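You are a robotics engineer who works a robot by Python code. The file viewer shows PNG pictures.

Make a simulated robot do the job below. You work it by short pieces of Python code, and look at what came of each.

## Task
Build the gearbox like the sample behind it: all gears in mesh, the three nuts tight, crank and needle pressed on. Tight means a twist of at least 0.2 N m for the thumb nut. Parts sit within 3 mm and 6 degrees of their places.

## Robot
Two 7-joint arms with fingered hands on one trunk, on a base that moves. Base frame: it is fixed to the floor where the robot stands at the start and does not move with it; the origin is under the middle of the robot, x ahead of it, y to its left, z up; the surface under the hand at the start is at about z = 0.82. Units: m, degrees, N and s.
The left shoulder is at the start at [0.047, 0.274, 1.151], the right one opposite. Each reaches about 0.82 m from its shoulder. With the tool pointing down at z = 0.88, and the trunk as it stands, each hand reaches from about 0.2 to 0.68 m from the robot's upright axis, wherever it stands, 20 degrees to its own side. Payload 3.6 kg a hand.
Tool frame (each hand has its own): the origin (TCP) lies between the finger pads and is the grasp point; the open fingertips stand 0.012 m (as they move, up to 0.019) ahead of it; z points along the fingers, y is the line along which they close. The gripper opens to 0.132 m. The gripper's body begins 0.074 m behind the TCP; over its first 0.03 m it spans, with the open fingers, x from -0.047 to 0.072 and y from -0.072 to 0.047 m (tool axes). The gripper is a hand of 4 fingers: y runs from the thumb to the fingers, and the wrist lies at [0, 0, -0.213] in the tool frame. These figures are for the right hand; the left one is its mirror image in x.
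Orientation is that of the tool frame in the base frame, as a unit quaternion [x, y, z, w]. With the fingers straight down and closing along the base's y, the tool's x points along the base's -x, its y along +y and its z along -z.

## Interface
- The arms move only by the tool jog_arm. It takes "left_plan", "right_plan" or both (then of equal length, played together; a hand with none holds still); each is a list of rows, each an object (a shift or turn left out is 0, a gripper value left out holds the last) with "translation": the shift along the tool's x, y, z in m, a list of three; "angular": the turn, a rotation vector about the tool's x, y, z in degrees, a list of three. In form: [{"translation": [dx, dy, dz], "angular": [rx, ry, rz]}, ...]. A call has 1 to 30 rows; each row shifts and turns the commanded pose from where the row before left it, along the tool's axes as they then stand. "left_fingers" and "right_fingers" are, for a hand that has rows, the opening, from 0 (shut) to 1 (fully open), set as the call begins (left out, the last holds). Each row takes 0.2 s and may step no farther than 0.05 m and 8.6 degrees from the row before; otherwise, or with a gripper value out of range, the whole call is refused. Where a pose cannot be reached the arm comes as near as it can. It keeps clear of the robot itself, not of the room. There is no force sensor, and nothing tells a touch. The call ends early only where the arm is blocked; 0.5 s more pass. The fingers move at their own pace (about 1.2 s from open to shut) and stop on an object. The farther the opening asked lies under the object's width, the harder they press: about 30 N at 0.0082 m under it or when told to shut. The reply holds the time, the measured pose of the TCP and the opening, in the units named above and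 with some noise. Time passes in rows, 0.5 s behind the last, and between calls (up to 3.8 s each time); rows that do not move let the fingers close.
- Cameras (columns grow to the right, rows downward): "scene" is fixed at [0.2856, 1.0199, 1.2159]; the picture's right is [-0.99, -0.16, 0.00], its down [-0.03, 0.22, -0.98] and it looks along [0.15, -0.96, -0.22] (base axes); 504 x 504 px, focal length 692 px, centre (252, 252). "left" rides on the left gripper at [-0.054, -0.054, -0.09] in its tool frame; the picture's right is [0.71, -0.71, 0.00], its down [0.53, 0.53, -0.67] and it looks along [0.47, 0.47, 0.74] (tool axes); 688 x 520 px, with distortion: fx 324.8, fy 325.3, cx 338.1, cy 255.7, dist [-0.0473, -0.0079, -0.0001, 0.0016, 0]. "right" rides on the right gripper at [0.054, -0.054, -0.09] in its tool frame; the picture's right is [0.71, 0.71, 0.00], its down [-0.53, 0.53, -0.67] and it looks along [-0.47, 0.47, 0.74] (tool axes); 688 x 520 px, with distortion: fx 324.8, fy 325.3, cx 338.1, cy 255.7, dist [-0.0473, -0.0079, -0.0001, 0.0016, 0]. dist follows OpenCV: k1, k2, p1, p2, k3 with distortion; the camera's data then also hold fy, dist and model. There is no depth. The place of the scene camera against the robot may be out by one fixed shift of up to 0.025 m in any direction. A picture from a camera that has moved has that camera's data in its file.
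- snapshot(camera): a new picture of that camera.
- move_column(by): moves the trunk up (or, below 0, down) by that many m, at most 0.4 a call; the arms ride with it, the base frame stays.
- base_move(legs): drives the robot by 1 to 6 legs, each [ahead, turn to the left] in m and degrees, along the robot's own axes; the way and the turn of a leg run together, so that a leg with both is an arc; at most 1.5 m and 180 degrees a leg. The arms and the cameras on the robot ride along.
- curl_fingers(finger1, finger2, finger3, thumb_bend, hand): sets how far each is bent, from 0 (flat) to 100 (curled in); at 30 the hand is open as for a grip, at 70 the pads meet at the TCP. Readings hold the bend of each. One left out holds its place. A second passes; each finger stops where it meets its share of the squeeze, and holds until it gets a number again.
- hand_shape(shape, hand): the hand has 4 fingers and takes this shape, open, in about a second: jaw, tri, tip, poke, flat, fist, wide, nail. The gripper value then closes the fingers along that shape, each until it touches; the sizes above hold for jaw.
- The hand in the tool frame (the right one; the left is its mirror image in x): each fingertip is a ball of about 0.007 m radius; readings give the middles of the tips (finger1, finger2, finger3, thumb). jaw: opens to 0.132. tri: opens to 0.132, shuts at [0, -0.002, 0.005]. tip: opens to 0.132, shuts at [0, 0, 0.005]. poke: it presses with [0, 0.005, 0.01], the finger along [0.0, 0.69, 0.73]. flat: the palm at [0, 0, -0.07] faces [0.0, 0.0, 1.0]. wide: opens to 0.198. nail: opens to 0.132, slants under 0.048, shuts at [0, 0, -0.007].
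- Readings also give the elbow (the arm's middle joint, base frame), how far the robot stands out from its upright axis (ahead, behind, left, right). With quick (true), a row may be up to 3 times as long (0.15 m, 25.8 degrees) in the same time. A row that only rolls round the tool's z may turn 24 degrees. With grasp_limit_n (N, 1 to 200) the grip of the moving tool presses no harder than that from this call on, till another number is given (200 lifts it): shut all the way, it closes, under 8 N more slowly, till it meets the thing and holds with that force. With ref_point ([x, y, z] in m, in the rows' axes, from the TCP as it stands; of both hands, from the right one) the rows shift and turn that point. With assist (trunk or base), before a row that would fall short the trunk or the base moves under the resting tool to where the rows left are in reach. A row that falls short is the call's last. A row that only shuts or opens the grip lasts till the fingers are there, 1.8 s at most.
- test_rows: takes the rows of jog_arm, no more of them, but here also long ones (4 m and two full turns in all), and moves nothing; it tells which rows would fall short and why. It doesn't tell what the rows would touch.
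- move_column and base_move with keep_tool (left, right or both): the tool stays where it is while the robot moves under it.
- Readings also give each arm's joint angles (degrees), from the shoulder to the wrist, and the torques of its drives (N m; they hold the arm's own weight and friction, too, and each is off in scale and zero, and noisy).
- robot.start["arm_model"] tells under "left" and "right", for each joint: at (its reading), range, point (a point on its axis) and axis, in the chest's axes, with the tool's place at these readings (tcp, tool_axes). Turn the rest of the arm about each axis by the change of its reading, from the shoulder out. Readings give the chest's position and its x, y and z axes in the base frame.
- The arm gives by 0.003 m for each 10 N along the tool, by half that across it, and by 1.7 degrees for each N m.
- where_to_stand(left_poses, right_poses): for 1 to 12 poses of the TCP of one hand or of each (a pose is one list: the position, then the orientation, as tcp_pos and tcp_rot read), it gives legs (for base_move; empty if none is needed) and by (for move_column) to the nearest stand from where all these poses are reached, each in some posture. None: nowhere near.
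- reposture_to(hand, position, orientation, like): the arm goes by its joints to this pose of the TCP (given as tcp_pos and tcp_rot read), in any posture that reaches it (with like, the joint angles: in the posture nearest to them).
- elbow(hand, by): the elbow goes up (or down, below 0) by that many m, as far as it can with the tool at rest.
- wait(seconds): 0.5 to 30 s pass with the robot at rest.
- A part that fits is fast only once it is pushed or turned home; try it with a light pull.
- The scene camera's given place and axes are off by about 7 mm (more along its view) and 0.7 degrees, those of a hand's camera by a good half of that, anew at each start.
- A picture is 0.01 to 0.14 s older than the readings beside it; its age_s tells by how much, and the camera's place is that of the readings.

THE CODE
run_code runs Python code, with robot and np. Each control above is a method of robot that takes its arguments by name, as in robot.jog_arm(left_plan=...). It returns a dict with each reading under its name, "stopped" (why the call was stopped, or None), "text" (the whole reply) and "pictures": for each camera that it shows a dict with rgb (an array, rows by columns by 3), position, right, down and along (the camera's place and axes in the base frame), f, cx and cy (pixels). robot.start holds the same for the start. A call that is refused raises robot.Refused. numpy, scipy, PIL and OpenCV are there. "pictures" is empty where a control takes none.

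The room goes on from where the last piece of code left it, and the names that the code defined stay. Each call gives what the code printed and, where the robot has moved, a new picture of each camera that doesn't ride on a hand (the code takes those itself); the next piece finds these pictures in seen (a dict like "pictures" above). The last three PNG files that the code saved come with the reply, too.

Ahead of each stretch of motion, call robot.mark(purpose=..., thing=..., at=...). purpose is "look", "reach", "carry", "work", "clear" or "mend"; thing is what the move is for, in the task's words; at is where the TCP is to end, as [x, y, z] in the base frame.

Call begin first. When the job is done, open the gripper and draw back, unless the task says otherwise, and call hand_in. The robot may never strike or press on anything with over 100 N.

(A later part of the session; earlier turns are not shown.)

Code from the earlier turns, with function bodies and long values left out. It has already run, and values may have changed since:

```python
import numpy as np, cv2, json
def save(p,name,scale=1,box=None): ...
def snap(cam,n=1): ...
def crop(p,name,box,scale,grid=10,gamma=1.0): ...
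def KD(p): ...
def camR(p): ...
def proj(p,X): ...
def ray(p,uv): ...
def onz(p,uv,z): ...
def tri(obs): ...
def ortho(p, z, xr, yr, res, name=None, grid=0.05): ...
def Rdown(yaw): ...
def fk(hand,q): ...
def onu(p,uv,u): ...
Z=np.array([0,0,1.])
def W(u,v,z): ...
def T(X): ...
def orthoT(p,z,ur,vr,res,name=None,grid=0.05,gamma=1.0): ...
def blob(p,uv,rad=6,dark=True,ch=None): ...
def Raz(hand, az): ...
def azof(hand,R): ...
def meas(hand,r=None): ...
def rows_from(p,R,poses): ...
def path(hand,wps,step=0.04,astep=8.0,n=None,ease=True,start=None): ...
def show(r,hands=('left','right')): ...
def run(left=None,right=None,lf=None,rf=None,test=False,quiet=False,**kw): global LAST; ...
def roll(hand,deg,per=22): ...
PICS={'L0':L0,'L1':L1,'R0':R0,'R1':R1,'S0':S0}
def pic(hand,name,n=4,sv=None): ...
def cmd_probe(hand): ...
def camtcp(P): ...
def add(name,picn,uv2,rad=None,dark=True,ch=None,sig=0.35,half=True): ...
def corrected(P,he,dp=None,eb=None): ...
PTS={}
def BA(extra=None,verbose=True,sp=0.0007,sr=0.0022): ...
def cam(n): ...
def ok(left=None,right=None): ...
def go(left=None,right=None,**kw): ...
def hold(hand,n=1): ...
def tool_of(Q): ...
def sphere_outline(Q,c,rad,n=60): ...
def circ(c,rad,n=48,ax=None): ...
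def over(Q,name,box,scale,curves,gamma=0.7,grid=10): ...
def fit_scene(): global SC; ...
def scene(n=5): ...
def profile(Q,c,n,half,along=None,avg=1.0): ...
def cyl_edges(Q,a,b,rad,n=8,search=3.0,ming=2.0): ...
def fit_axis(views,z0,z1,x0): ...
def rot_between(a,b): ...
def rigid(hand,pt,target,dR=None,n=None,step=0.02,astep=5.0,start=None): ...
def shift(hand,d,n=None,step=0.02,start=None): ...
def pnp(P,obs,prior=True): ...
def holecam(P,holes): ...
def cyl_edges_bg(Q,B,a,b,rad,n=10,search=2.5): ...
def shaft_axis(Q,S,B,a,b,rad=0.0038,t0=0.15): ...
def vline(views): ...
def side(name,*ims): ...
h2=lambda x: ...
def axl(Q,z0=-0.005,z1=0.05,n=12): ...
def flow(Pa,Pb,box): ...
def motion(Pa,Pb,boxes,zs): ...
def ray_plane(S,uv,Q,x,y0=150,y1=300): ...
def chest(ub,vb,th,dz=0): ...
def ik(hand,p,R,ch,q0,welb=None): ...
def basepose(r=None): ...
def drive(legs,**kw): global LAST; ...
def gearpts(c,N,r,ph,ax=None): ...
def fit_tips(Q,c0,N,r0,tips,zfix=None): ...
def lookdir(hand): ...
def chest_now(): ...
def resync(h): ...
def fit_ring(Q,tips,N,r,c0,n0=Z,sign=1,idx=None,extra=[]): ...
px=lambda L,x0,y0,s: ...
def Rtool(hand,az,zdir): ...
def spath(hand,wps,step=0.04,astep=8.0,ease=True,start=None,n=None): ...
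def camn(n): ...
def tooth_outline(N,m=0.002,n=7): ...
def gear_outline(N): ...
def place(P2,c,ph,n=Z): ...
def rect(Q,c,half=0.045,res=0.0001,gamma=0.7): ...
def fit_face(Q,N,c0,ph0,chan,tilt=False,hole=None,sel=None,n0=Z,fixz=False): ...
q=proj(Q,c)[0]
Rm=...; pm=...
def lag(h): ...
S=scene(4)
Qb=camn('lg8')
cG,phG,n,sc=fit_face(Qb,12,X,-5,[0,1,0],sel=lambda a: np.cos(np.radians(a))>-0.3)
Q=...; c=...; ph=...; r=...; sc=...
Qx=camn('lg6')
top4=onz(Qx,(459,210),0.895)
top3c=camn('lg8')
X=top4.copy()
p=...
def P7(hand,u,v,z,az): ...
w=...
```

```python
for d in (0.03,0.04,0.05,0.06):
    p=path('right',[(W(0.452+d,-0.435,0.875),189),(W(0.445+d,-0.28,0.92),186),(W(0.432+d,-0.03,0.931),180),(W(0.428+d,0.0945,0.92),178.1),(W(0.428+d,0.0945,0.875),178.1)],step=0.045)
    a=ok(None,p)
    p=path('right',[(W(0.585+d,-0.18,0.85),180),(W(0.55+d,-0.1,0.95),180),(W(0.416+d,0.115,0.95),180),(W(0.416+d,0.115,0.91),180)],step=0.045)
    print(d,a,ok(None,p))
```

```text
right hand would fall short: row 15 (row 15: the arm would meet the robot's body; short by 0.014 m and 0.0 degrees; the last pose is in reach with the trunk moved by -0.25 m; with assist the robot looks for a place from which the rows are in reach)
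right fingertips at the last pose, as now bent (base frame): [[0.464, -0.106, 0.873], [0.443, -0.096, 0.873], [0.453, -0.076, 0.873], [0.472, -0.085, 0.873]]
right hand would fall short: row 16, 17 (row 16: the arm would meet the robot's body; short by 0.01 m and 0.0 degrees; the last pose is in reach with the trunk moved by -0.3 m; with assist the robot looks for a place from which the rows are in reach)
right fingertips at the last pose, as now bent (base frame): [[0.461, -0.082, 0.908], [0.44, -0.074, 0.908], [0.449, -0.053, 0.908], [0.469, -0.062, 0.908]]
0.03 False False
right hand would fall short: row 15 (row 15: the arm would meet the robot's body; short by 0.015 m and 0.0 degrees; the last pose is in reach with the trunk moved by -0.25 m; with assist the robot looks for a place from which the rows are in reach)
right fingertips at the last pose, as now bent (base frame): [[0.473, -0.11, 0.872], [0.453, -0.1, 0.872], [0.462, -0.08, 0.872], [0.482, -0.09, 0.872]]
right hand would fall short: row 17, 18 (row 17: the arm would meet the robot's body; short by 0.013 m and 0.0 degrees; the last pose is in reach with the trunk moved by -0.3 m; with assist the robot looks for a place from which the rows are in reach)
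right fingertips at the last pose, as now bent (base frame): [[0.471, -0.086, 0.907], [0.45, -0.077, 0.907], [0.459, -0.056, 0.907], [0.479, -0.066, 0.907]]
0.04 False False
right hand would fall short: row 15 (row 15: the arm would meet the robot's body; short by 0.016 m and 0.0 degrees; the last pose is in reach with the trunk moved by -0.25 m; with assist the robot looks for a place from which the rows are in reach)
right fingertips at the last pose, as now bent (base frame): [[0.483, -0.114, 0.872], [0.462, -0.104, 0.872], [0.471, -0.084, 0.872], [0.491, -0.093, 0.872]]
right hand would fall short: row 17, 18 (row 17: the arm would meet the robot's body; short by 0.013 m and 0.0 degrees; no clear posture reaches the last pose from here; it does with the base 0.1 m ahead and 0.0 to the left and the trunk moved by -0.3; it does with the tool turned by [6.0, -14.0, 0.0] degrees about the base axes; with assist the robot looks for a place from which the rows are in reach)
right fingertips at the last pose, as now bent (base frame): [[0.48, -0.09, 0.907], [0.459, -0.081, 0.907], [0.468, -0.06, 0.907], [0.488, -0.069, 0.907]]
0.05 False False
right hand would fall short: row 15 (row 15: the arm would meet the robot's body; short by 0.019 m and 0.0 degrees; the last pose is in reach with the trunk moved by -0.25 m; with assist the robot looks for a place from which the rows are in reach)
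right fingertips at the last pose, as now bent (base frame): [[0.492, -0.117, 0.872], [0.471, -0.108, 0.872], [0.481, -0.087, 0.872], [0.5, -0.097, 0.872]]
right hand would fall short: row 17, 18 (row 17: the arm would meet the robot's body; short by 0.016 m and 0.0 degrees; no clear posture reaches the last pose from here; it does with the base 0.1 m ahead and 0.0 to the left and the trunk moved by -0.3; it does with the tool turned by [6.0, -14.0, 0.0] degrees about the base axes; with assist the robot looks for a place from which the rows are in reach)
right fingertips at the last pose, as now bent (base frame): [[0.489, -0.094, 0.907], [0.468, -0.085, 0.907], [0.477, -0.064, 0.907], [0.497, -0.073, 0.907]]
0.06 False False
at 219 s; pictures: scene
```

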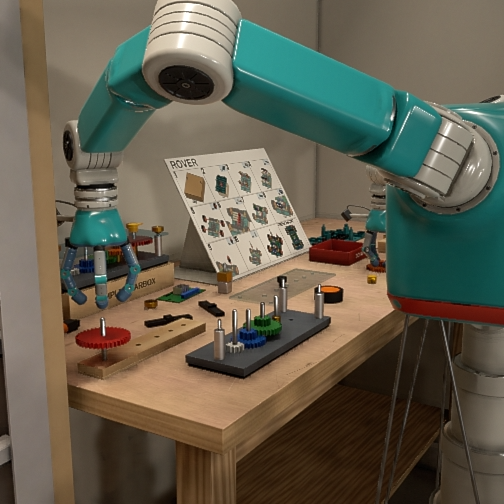

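```python
robot.mark(purpose='carry',thing='orange gear',at=W(0.4277,0.0946,0.877).tolist())
p=path('right',[(W(0.452,-0.44,0.875),189),(W(0.44,-0.39,0.905),186)],step=0.03)
r=go(None,p); print(r['right_fingertips'])
pic('right','ro5',n=2); Q=camn('ro5'); pm,Rm=meas('right')
c,ph,n,sc=fit_face(Q,12,pm+0.005*Z,9.3+azof('right',Rm)%360-189.4,[.5,.5,0],hole=0.0042); q=proj(Q,c)[0]; print(q,sc)
if abs(q[1]-253.5)<2.8:
    r=drive([[0,13]],keep_tool='left')
    print(r['text'])
    pic('right','ro5b',n=2,sv='r.png'); Q=camn('ro5b'); pm,Rm=meas('right')
    c,ph,n,sc=fit_face(Q,12,pm+0.005*Z,9.3+azof('right',Rm)%360-189.4,[.5,.5,0],hole=0.0042); q=proj(Q,c)[0]; print(q,sc)
```

```text
right T [ 0.4413 -0.3913  0.905 ] cmd [ 0.44  -0.39   0.905] az 186.5 tilt [-0.02 -0.11] w 0.0292 q [67.2, 89.1, -69.1, 134.9, -89.4, 78.2, 10.8] elb [ 0.283 -0.624  1.179]
["right joints allow a turn about the tool's z of: [160.0, -180.0]"]
[[0.016, -0.0003, 0.0019], [-0.0004, 0.0154, 0.0025], [-0.0157, -0.0008, 0.0014], [0.0005, -0.0151, 0.0014]]
[338.303  254.2051] -0.6120895812923286
base [ 0.1093 -0.0793] 13.5 t 223.0
left T [0.5719 0.3468 0.9371] cmd [0.5735 0.3487 0.94  ] az 180.1 tilt [-0.19 -0.13] w 0.0402 q [105.3, 56.4, -113.2, 79.0, -62.0, 68.1, -26.3] elb [0.306 0.409 1.249]
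right T [ 0.5036 -0.3101  0.9052] cmd [ 0.5076 -0.3253  0.905 ] az 199.1 tilt [0.   0.11] w 0.0292 q [68.3, 86.7, -70.2, 135.1, -90.1, 78.3, 13.5] elb [ 0.412 -0.576  1.18 ]
t: 223.0
left_tcp_pos: [0.6614, 0.0993, 0.9371]
left_tcp_rot: [-0.193, 0.981, 0.0, -0.002]
left_grip_width: 0.0402
left_shape: jaw
left_bend: [58.0, 58.0, 58.0, 58.0]
left_fingertips: [[-0.0266, 0.0005, 0.0047], [-0.0005, 0.0262, 0.005], [0.0271, 0.0006, 0.0048], [0.0004, -0.0265, 0.0048]]
left_joint angles: [105.3, 56.4, -113.2, 79.0, -62.0, 68.1, -26.3]
left_joint torques: [11.5, 2.43, 4.54, -1.36, -0.04, 0.1, 0.14]
left_elbow: [0.4399, 0.2598, 1.2488]
right_tcp_pos: [0.345, -0.4804, 0.9052]
right_tcp_rot: [0.912, -0.411, 0.0, -0.001]
right_grip_width: 0.0292
right_shape: jaw
right_bend: [66.0, 66.0, 66.0, 62.0]
right_fingertips: [[0.016, -0.0003, 0.0019], [-0.0004, 0.0154, 0.0025], [-0.0157, -0.0008, 0.0014], [0.0005, -0.0151, 0.0014]]
right_joint angles: [68.3, 86.7, -70.2, 135.1, -90.1, 78.3, 13.5]
right_joint torques: [7.77, 5.23, 4.97, -0.03, 0.04, -0.02, 0.0]
right_elbow: [0.158, -0.6908, 1.1801]
trunk travel left (down, up): [-0.403, 0.273]
robot x, y, heading: [0.0702, -0.1153, -9.2]
stands out: [0.652, 0.258, 0.506, 0.631]
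chest position: [0.0796, -0.1135, 1.1257]
chest axes: [[0.9867, -0.158, -0.0377], [0.1581, 0.9874, 0.0001], [0.0372, -0.0061, 0.9993]]
[338.3737 254.295 ] -0.5212786339850607
at 223 s; pictures: scene, r.png
```

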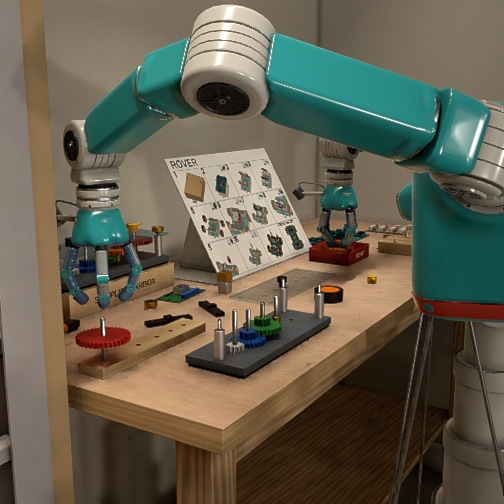

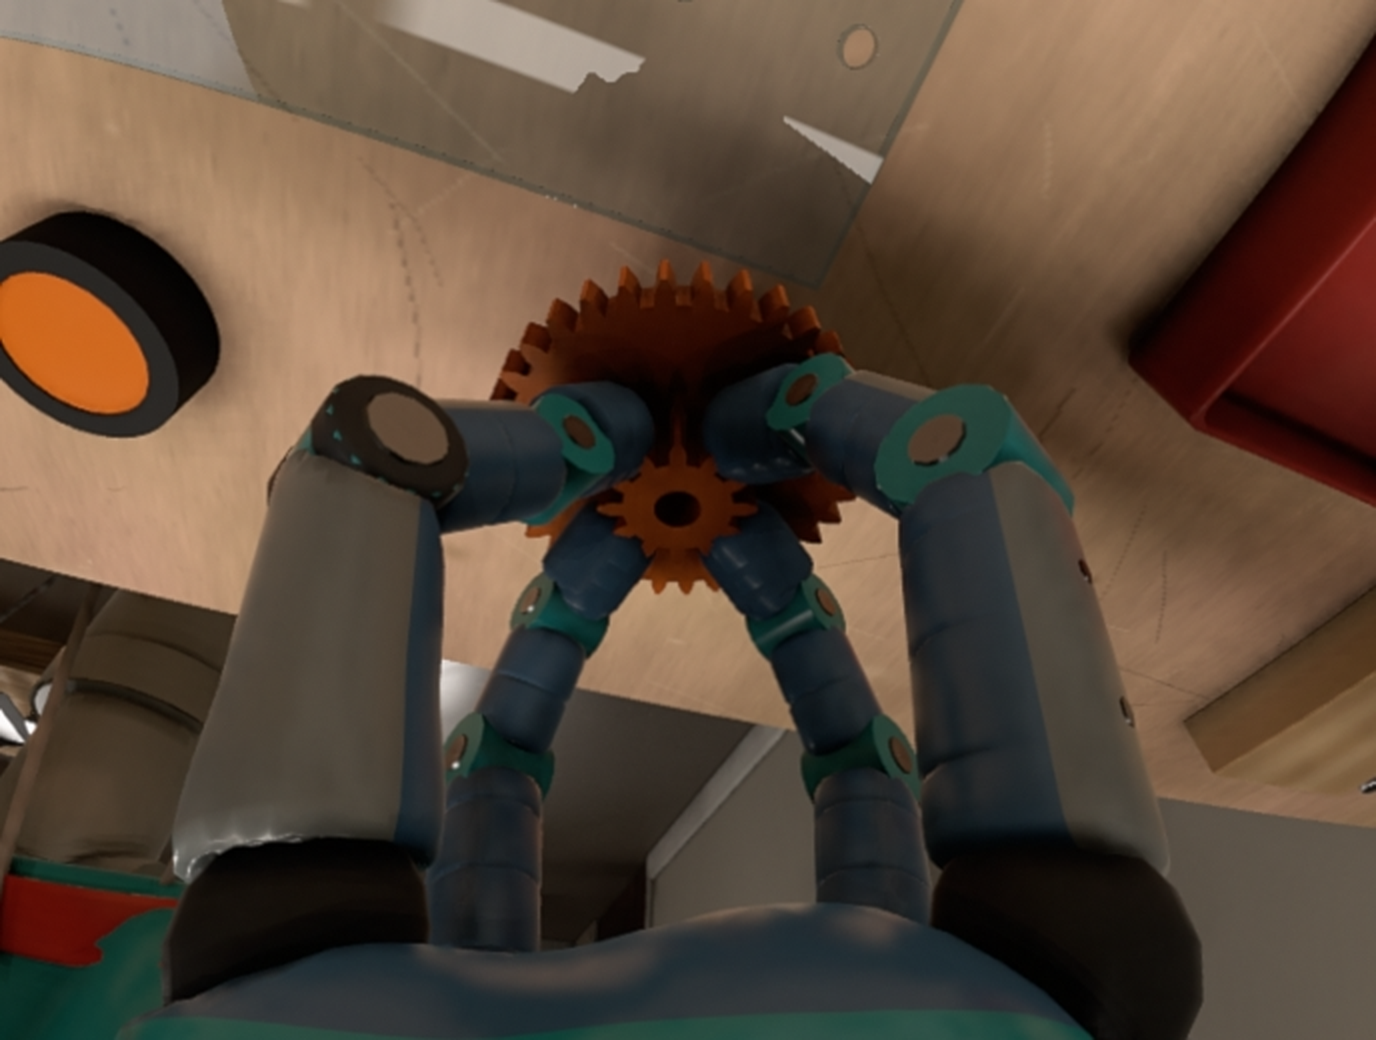

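```python
resync('right'); resync('left')
print(T(onz(Q,(409.5,143.5),0.8255)),T(PTS['tc2']),T(onz(Q,(428.7,23.5),0.8255)),T(PTS['t0']))
pic('left','lr2'); Qa=camn('lr1'); Qb=camn('lr2')
for Qx in (Qa,Qb):
    cR,phR,n,sc=fit_face(Qx,38,W(0.5735,0.3487,0.8765),0,[1,-1,0],sel=lambda a: abs(np.cos(np.radians(a)))>0.3); print('red',T(cR),phR,sc)
over(Qb,'a.png',(255,75,440,250),6,[place(gear_outline(38)[0],cR,phR)]);
p=path('right',[(W(0.47,-0.2,0.925),192),(W(0.435,-0.03,0.931),182),(W(0.4290,0.065,0.926),178.3),(W(0.4283,0.0950,0.9185),178.1)],step=0.04)
print(len(p),ok(None,p+path('right',[(W(0.4283,0.095,0.874),178.1)],start=p[-1])))
```

```text
[ 0.5225 -0.3446  0.8255] [ 0.5205 -0.343   0.8277] [ 0.5746 -0.3276  0.8255] [ 0.5728 -0.327   0.8268]
red [0.5762 0.3474 0.8774] 9.226923280438388 -0.4250157224374213
red [0.5762 0.3495 0.8775] 9.108898412164722 -0.4198749354563979
12 True
at 223 s; pictures: scene, a.png
```

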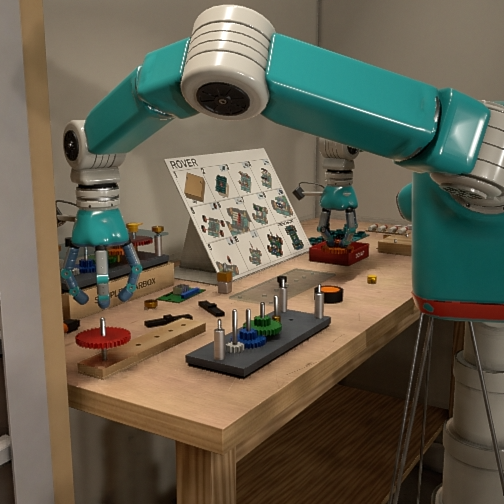

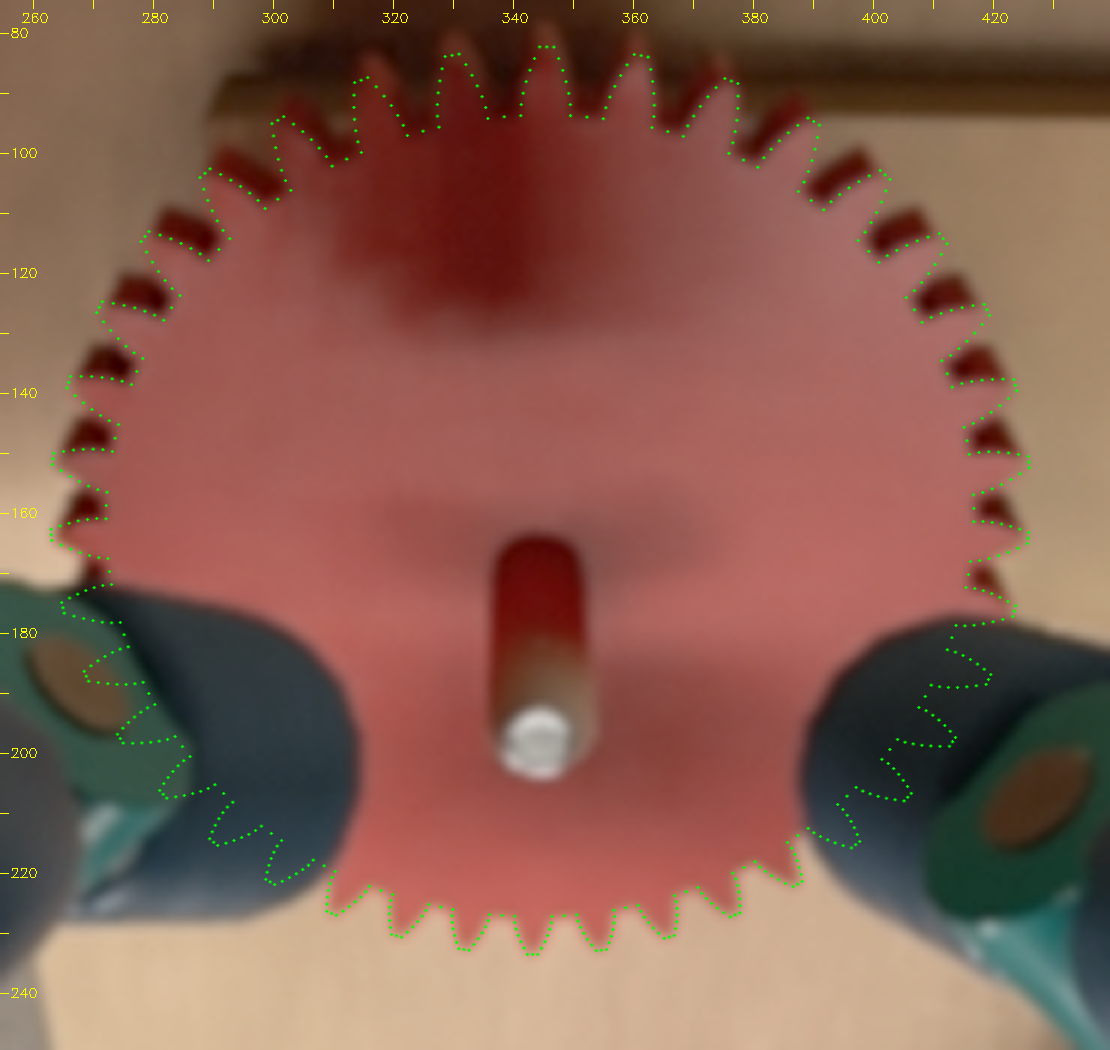

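```python
r=run(None,p); print(r['right_fingertips'],r['right_joint torques'])
pic('right','ro6',n=3); Q=camn('ro6'); pm,Rm=meas('right'); S=scene(4)
c,ph,n,sc=fit_face(Q,12,pm+0.005*Z,9.3+azof('right',Rm)%360-189.4,[.5,.5,0],hole=0.0042); print('pinion',T(c),ph,sc,proj(Q,c))
print(proj(Q,[c-0.02*Z,c-0.06*Z,c-0.08*Z]))
crop(S,'b.png',(230,250,320,340),12,gamma=0.7);
over(Q,'a.png',(200,100,470,340),5,[place(gear_outline(12)[0],c,ph)]); save(PICS['ro6'],'r.png',2)
```

```text
right T [0.4283 0.0957 0.9184] cmd [0.4283 0.095  0.9185] az 178.2 tilt [-0.02 -0.11] w 0.0286 q [94.3, 9.0, -74.1, 87.3, -90.4, 88.6, 66.9] elb [ 0.499 -0.183  1.14 ]
["right joints allow a turn about the tool's z of: [100.0, -230.0]"]
[[0.016, -0.0003, 0.0019], [-0.0004, 0.0154, 0.0025], [-0.0157, -0.0008, 0.0014], [-0.0001, -0.0157, 0.0036]] [11.86, 4.03, 5.88, 0.17, -0.04, -0.08, 0.06]
pinion [0.4275 0.0947 0.9242] 27.726402173722526 -0.6782392260460348 [[338.0135 253.8533]]
[[338.0175 220.7342]
 [338.0421 173.4548]
 [338.0569 156.0452]]
at 227 s; pictures: scene, b.png, a.png, r.png
```

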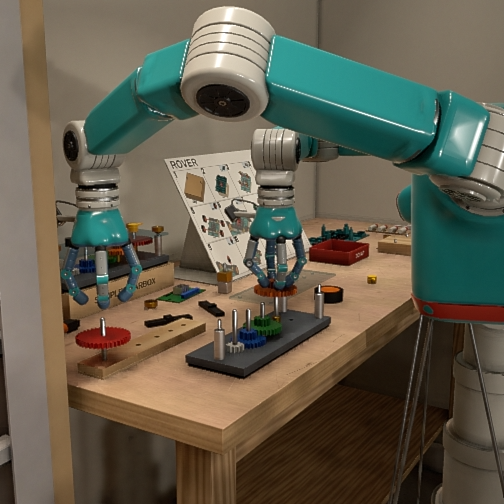

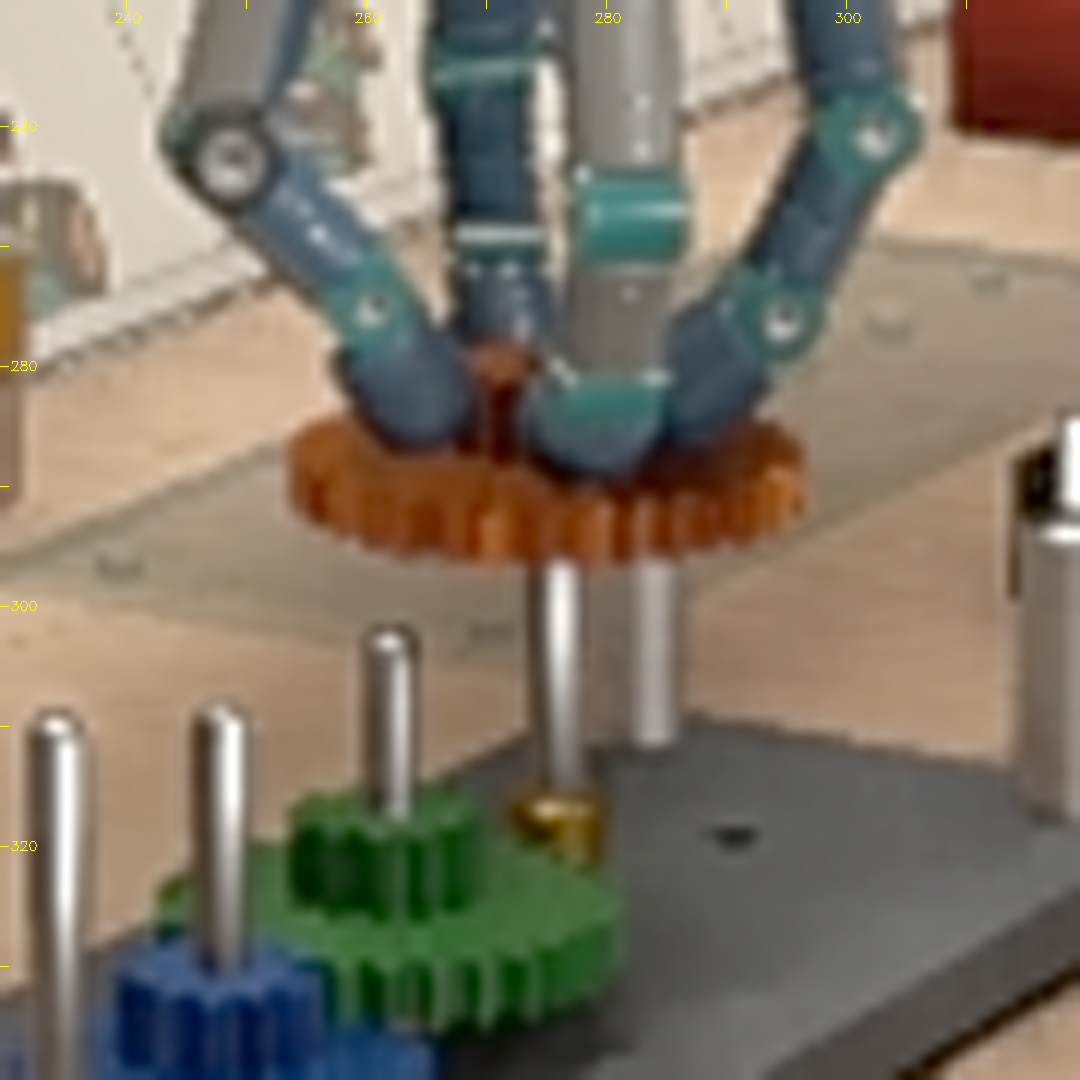

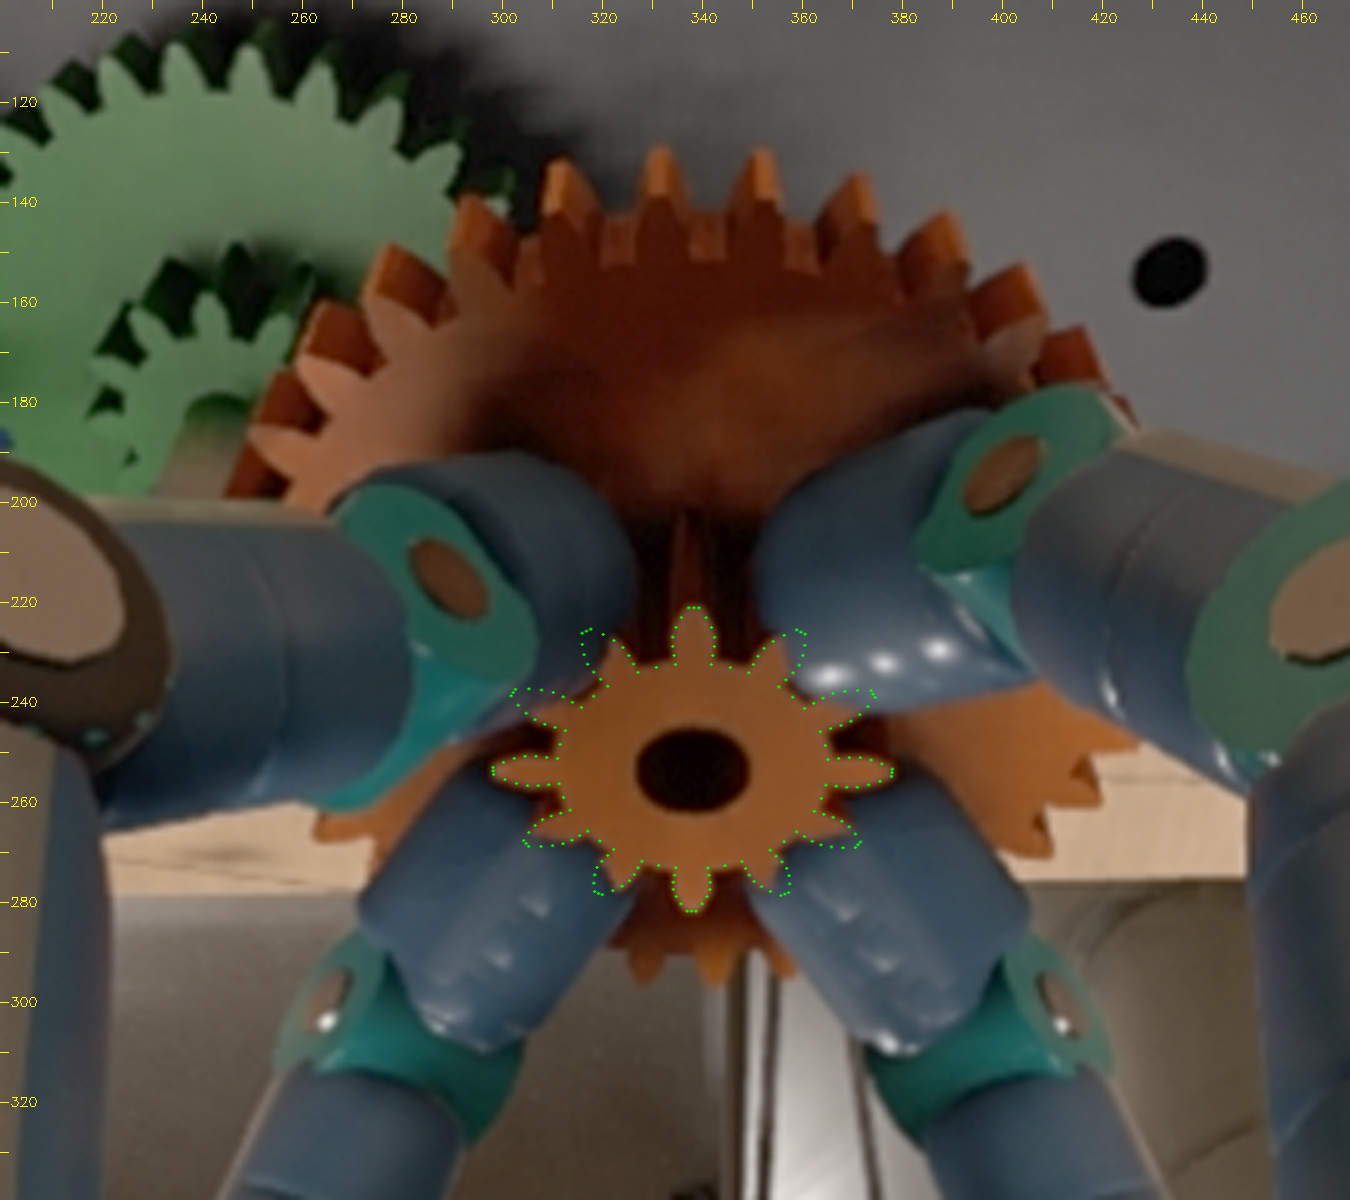

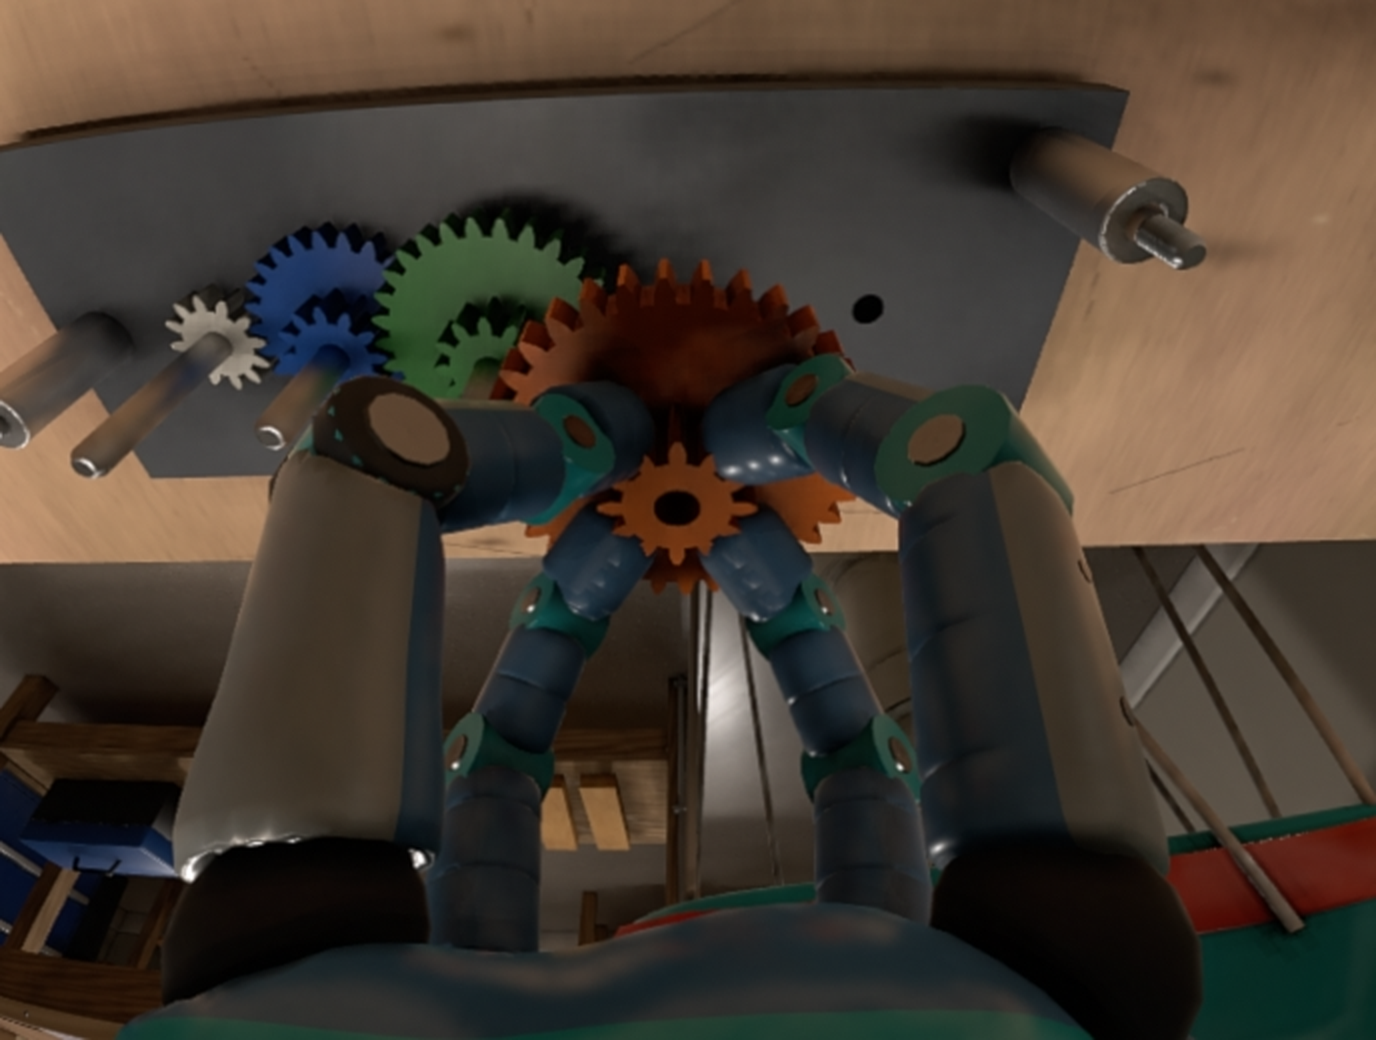

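```python
h5=onz(Q,(433.4,154.1),0.8405); X=PTS['h3'].copy(); X[2]=0.871
cG2,phG2,n,sc=fit_face(Q,12,X,-4.5,[0,1,0],sel=lambda a: (np.cos(np.radians(a-35))>0.3)); print('h5',T(h5),'green',T(cG2),phG2,'gear',T(c))
dv=(T(h5)[1]+0.0499+0.0011)-T(c)[1]; print('dv',dv)
du=(-0.55+0.33*dv*1e3*-1)/0.55*1e-3 if False else None
# scene: px = -0.55*du - 0.33*dv (mm); gear must move +0.55 px
du=(-0.55-0.33*dv*1e3)/0.55*1e-3; print('du',du)
```

```text
h5 [0.4254 0.0424 0.8405] green [0.4267 0.1394 0.8716] 26.375652856868165 gear [0.4275 0.0947 0.9242]
dv -0.0013047073751634164
du -0.00021717557490195022
at 227 s; pictures: none, as the robot has not moved
```

```python
az=178.1
r=go(None,path('right',[(W(0.4279,0.0945,0.912),az),(W(0.4279,0.0945,0.9045),az)],n=3)); print(lag('right'),r['right_joint torques'])
if lag('right')<0.8:
    r=go(None,path('right',[(W(0.4277,0.0942,0.891),az),(W(0.4277,0.0942,0.8825),az)],step=0.009)); print(lag('right'),r['right_joint torques'])
    if lag('right')<0.8:
        r=go(None,path('right',[(W(0.4277,0.0942,0.8768),az)],n=2)); print(lag('right'),r['right_joint torques'])
pic('right','ro7',n=3); Q=camn('ro7'); S=scene(4)
crop(Q,'a.png',(190,110,480,360),5,gamma=0.7); crop(S,'b.png',(230,265,320,355),12,gamma=0.7);
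```

```text
right T [0.4276 0.094  0.9043] cmd [0.4279 0.0945 0.9045] az 178.2 tilt [-0.02 -0.11] w 0.0287 q [93.2, 8.6, -75.3, 87.4, -91.6, 87.5, 67.1] elb [ 0.499 -0.185  1.13 ]
["right joints allow a turn about the tool's z of: [100.0, -230.0]"]
-0.19999999999997797 [12.46, 3.64, 5.97, -0.05, 0.06, 0.04, 0.0]
right T [0.427  0.0944 0.8844] cmd [0.4277 0.0942 0.8825] az 177.8 tilt [-0.06  0.25] w 0.0289 q [91.5, 8.1, -77.1, 87.3, -93.4, 85.7, 67.1] elb [ 0.497 -0.185  1.123]
["right joints allow a turn about the tool's z of: [100.0, -230.0]"]
1.9000000000000128 [9.56, 2.58, 3.99, 0.47, -0.1, -0.43, 0.04]
at 229 s; pictures: scene, a.png, b.png
```

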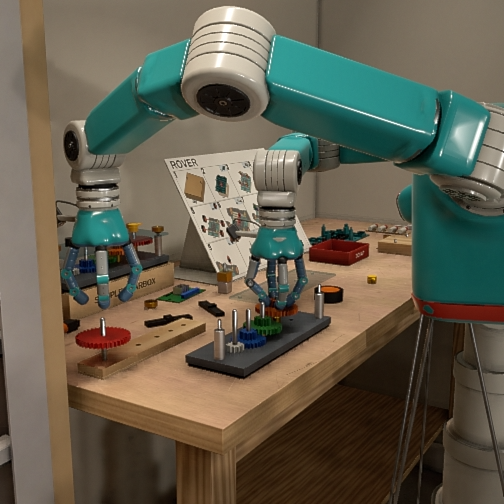

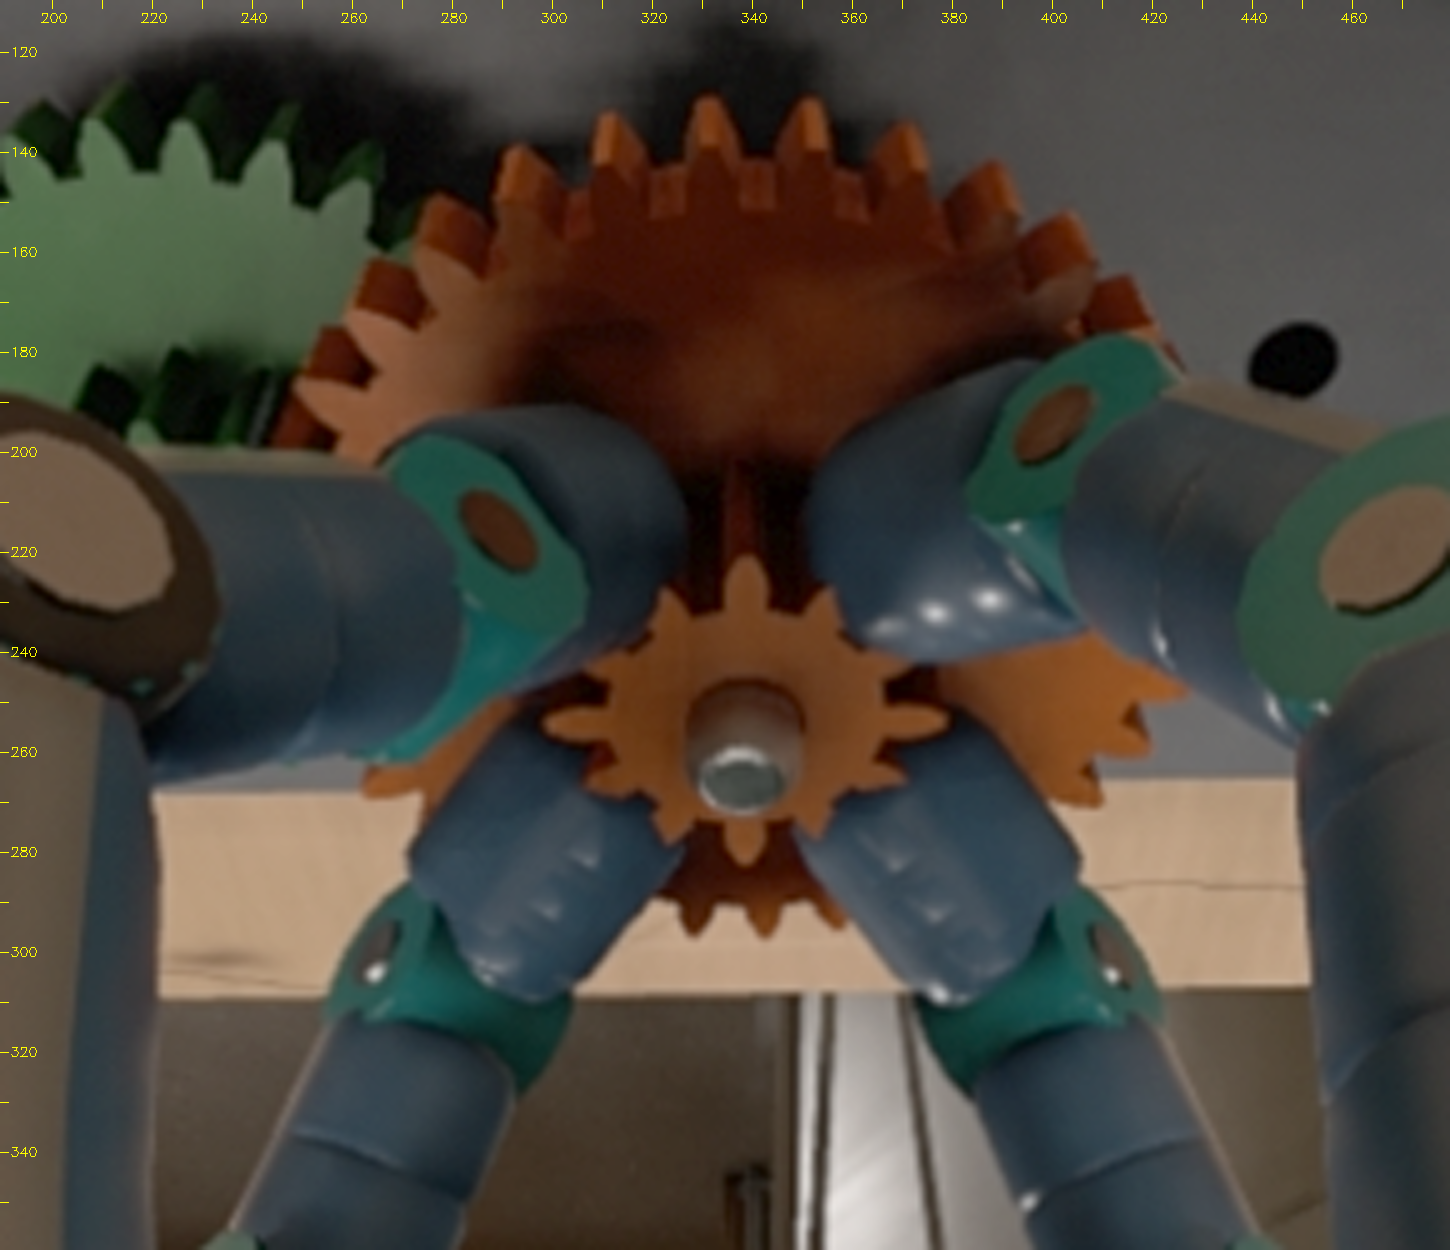

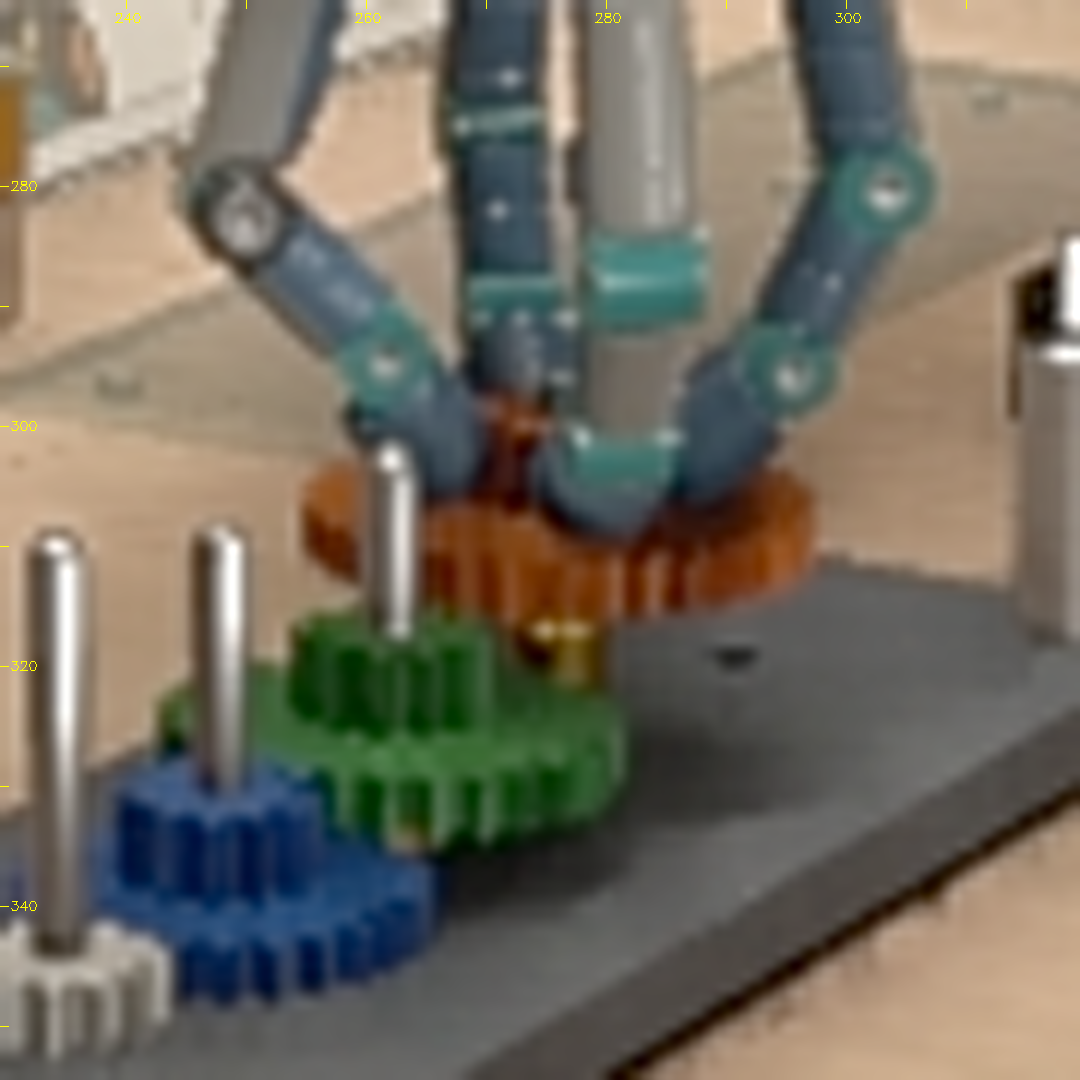

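```python
pm,Rm=meas('right')
c,ph,n,sc=fit_face(Q,12,pm+0.005*Z,-2.3,[.5,.5,0]); print('o pinion',T(c),ph,sc)
cw,phw,n,sc=fit_face(Q,34,c-0.012*Z,1.3,[0.3,1,0],sel=lambda a: (np.cos(np.radians(a))>0.45)|(np.cos(np.radians(a))<-0.96)); print('o wheel',T(cw),phw,sc)
X=PTS['h3'].copy(); X[2]=0.859
cg,phg,n,sc=fit_face(Q,30,X,1.5,[0,1,0],sel=lambda a: (np.cos(np.radians(a-30))>0.45),fixz=True); print('g wheel',T(cg),phg,sc)
over(Q,'a.png',(110,100,450,310),4,[place(gear_outline(12)[0],c,ph),(place(gear_outline(34)[0],cw,phw),1),(place(gear_outline(30)[0],cg,phg),2)]);
Q6=camn('ro6'); cg6,phg6,n,sc=fit_face(Q6,30,X,1.5,[0,1,0],sel=lambda a: (np.cos(np.radians(a-20))>0.3),fixz=True); print('g wheel before',T(cg6),phg6,sc)
print(T(onz(Q,(448.3,181.6),0.8405)))
```

```text
o pinion [0.4266 0.0926 0.8914] 28.407919237791976 -0.6054482719758959
o wheel [0.4299 0.0911 0.8832] 4.002072027015206 -0.3693581313337426
g wheel [0.4264 0.1394 0.859 ] 1.6494154473991607 -0.6942108472400355
g wheel before [0.4266 0.1397 0.859 ] 1.117649224348302 -0.8853664073745118
[0.4257 0.0417 0.8405]
at 229 s; pictures: a.png
```

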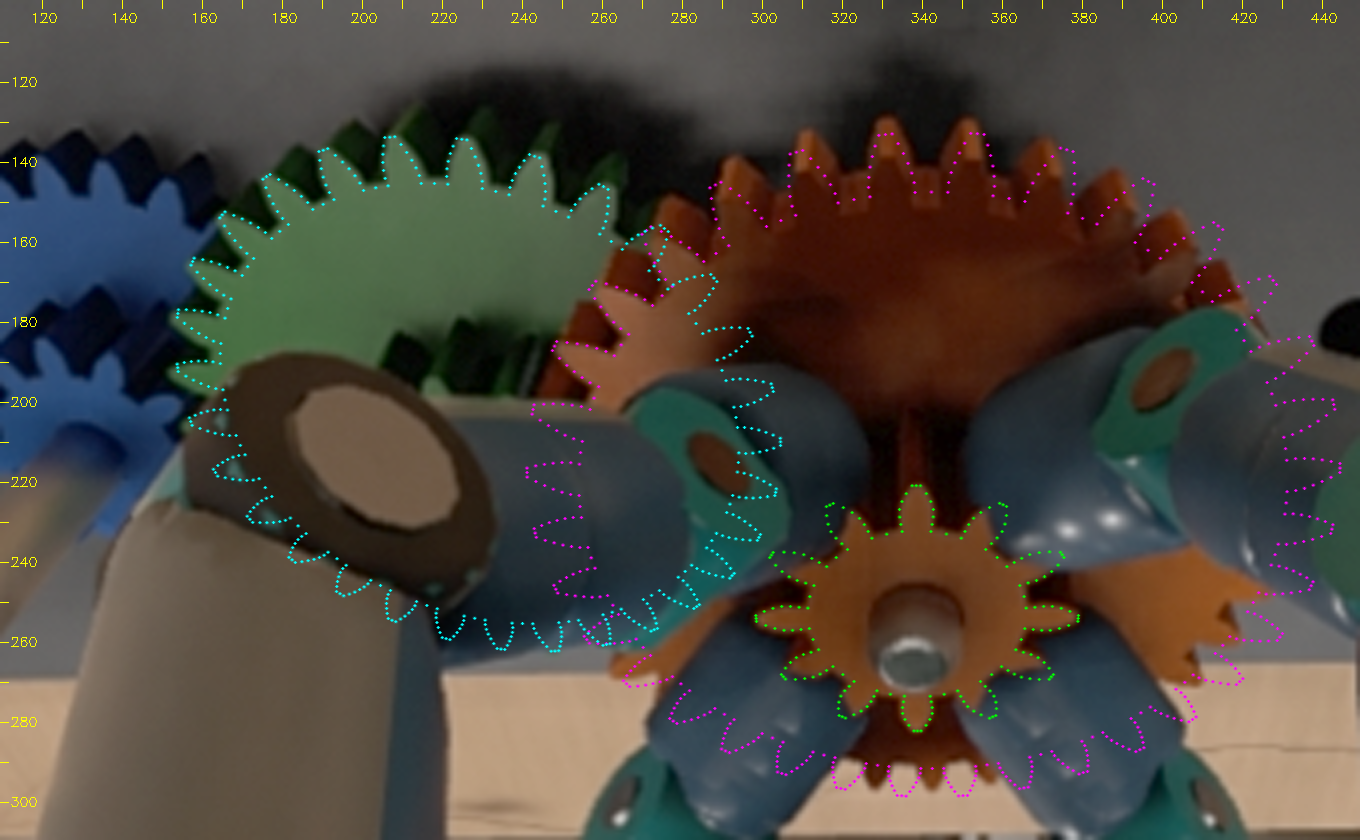

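```python
robot.mark(purpose='work',thing='orange gear',at=W(0.4274,0.0942,0.877).tolist())
r=go(None,path('right',[(W(0.4274,0.0942,0.8832),az+0.7),(W(0.4274,0.0942,0.8828),az+2.2)],n=3)); print(lag('right'),r['right_joint torques'])
pic('right','ro8',n=3); Q=camn('ro8'); pm,Rm=meas('right')
c,ph,n,sc=fit_face(Q,12,pm+0.005*Z,-1,[.5,.5,0]); print('o pinion',T(c),ph,sc)
cg,phg,n,sc=fit_face(Q,30,X,1.5,[0,1,0],sel=lambda a: (np.cos(np.radians(a-30))>0.45),fixz=True); print('g wheel',T(cg),phg,sc)
S=scene(4); crop(S,'b.png',(230,265,320,355),12,gamma=0.7);
```

```text
right T [0.4262 0.0932 0.8851] cmd [0.4274 0.0942 0.8828] az 180.0 tilt [-0.16  0.38] w 0.0278 q [91.4, 8.3, -77.1, 87.6, -93.4, 85.6, 64.9] elb [ 0.497 -0.187  1.119]
["right joints allow a turn about the tool's z of: [110.0, -230.0]"]
2.2999999999999687 [10.74, 2.25, 4.18, -0.4, -0.13, -0.36, 0.02]
o pinion [0.4264 0.0936 0.8898] 28.67067181744991 -0.536832861535869
g wheel [0.427  0.1404 0.859 ] 1.811703720514561 -0.7302856046690874
at 230 s; pictures: scene, b.png
```

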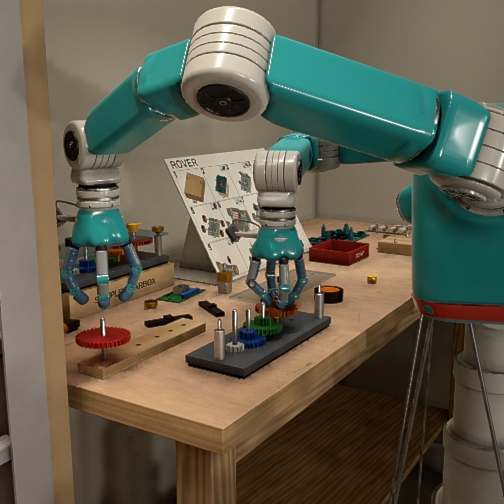

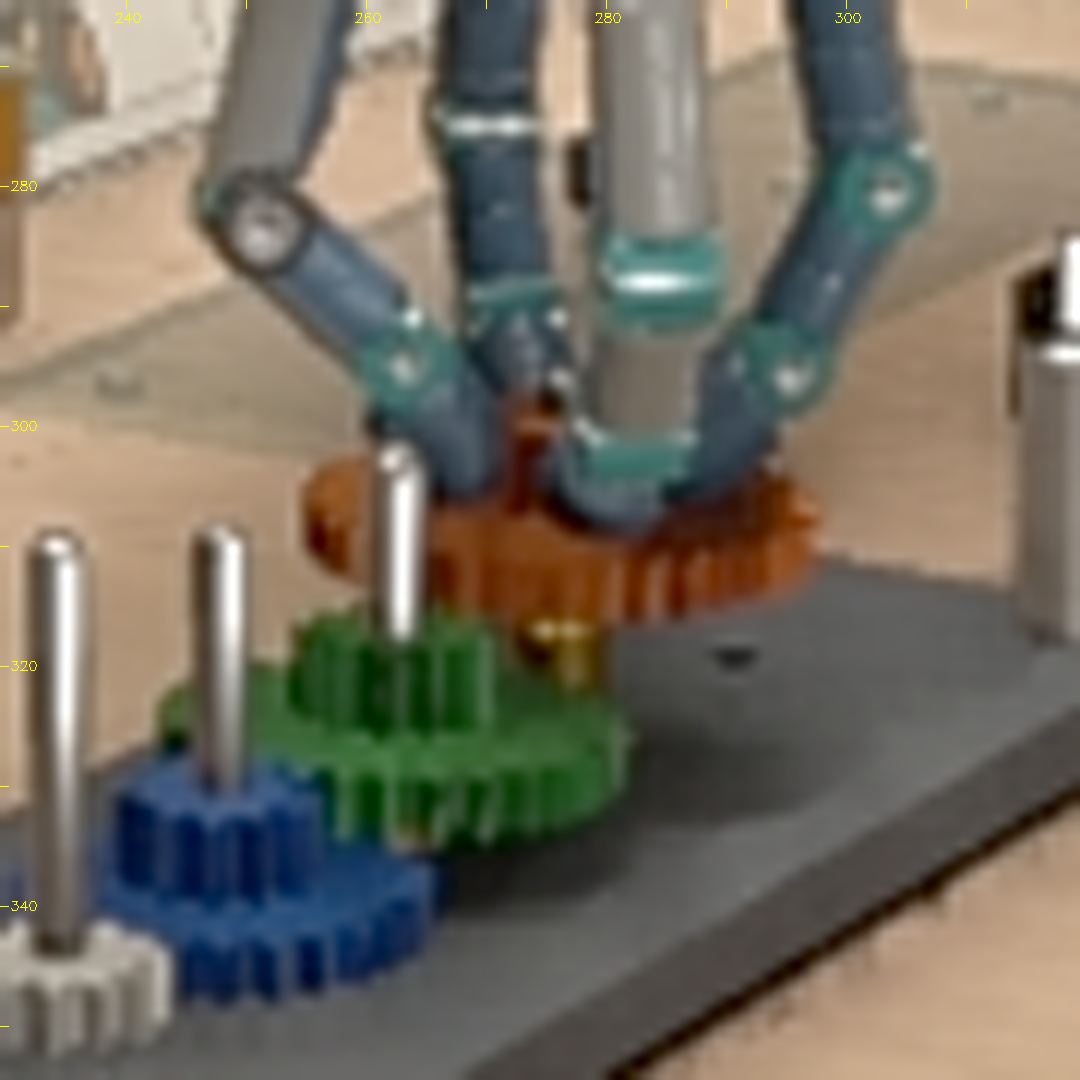

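```python
r=go(None,path('right',[(W(0.4275,0.0940,0.8872),179.4)],n=2)); print(lag('right'),r['right_joint torques'])
pic('right','ro9',n=4); Q=camn('ro9'); pm,Rm=meas('right')
c,ph,n,sc=fit_face(Q,12,pm+0.005*Z,-1,[.5,.5,0]); print('o pinion',T(c),ph,sc)
cg,phg,n,sc=fit_face(Q,30,X,1.5,[0,1,0],sel=lambda a: (np.cos(np.radians(a-30))>0.45),fixz=True); print('g wheel',T(cg),phg,sc)
S=scene(8); crop(S,'b.png',(235,285,305,345),16,gamma=0.7); crop(Q,'a.png',(110,100,450,310),4,gamma=0.7);
```

```text
right T [0.4268 0.0933 0.8862] cmd [0.4275 0.094  0.8872] az 179.8 tilt [-0.36 -0.05] w 0.0282 q [91.6, 8.1, -77.0, 87.1, -92.8, 86.0, 65.5] elb [ 0.496 -0.186  1.124]
["right joints allow a turn about the tool's z of: [110.0, -230.0]"]
-1.0000000000000009 [13.28, 4.13, 6.65, 0.18, -0.27, -0.14, 0.02]
o pinion [0.4261 0.0937 0.8916] 27.32851642560857 -0.5348029811807414
g wheel [0.4273 0.14   0.859 ] 1.2716425057971097 -0.8703244097782054
at 231 s; pictures: scene, b.png, a.png
```

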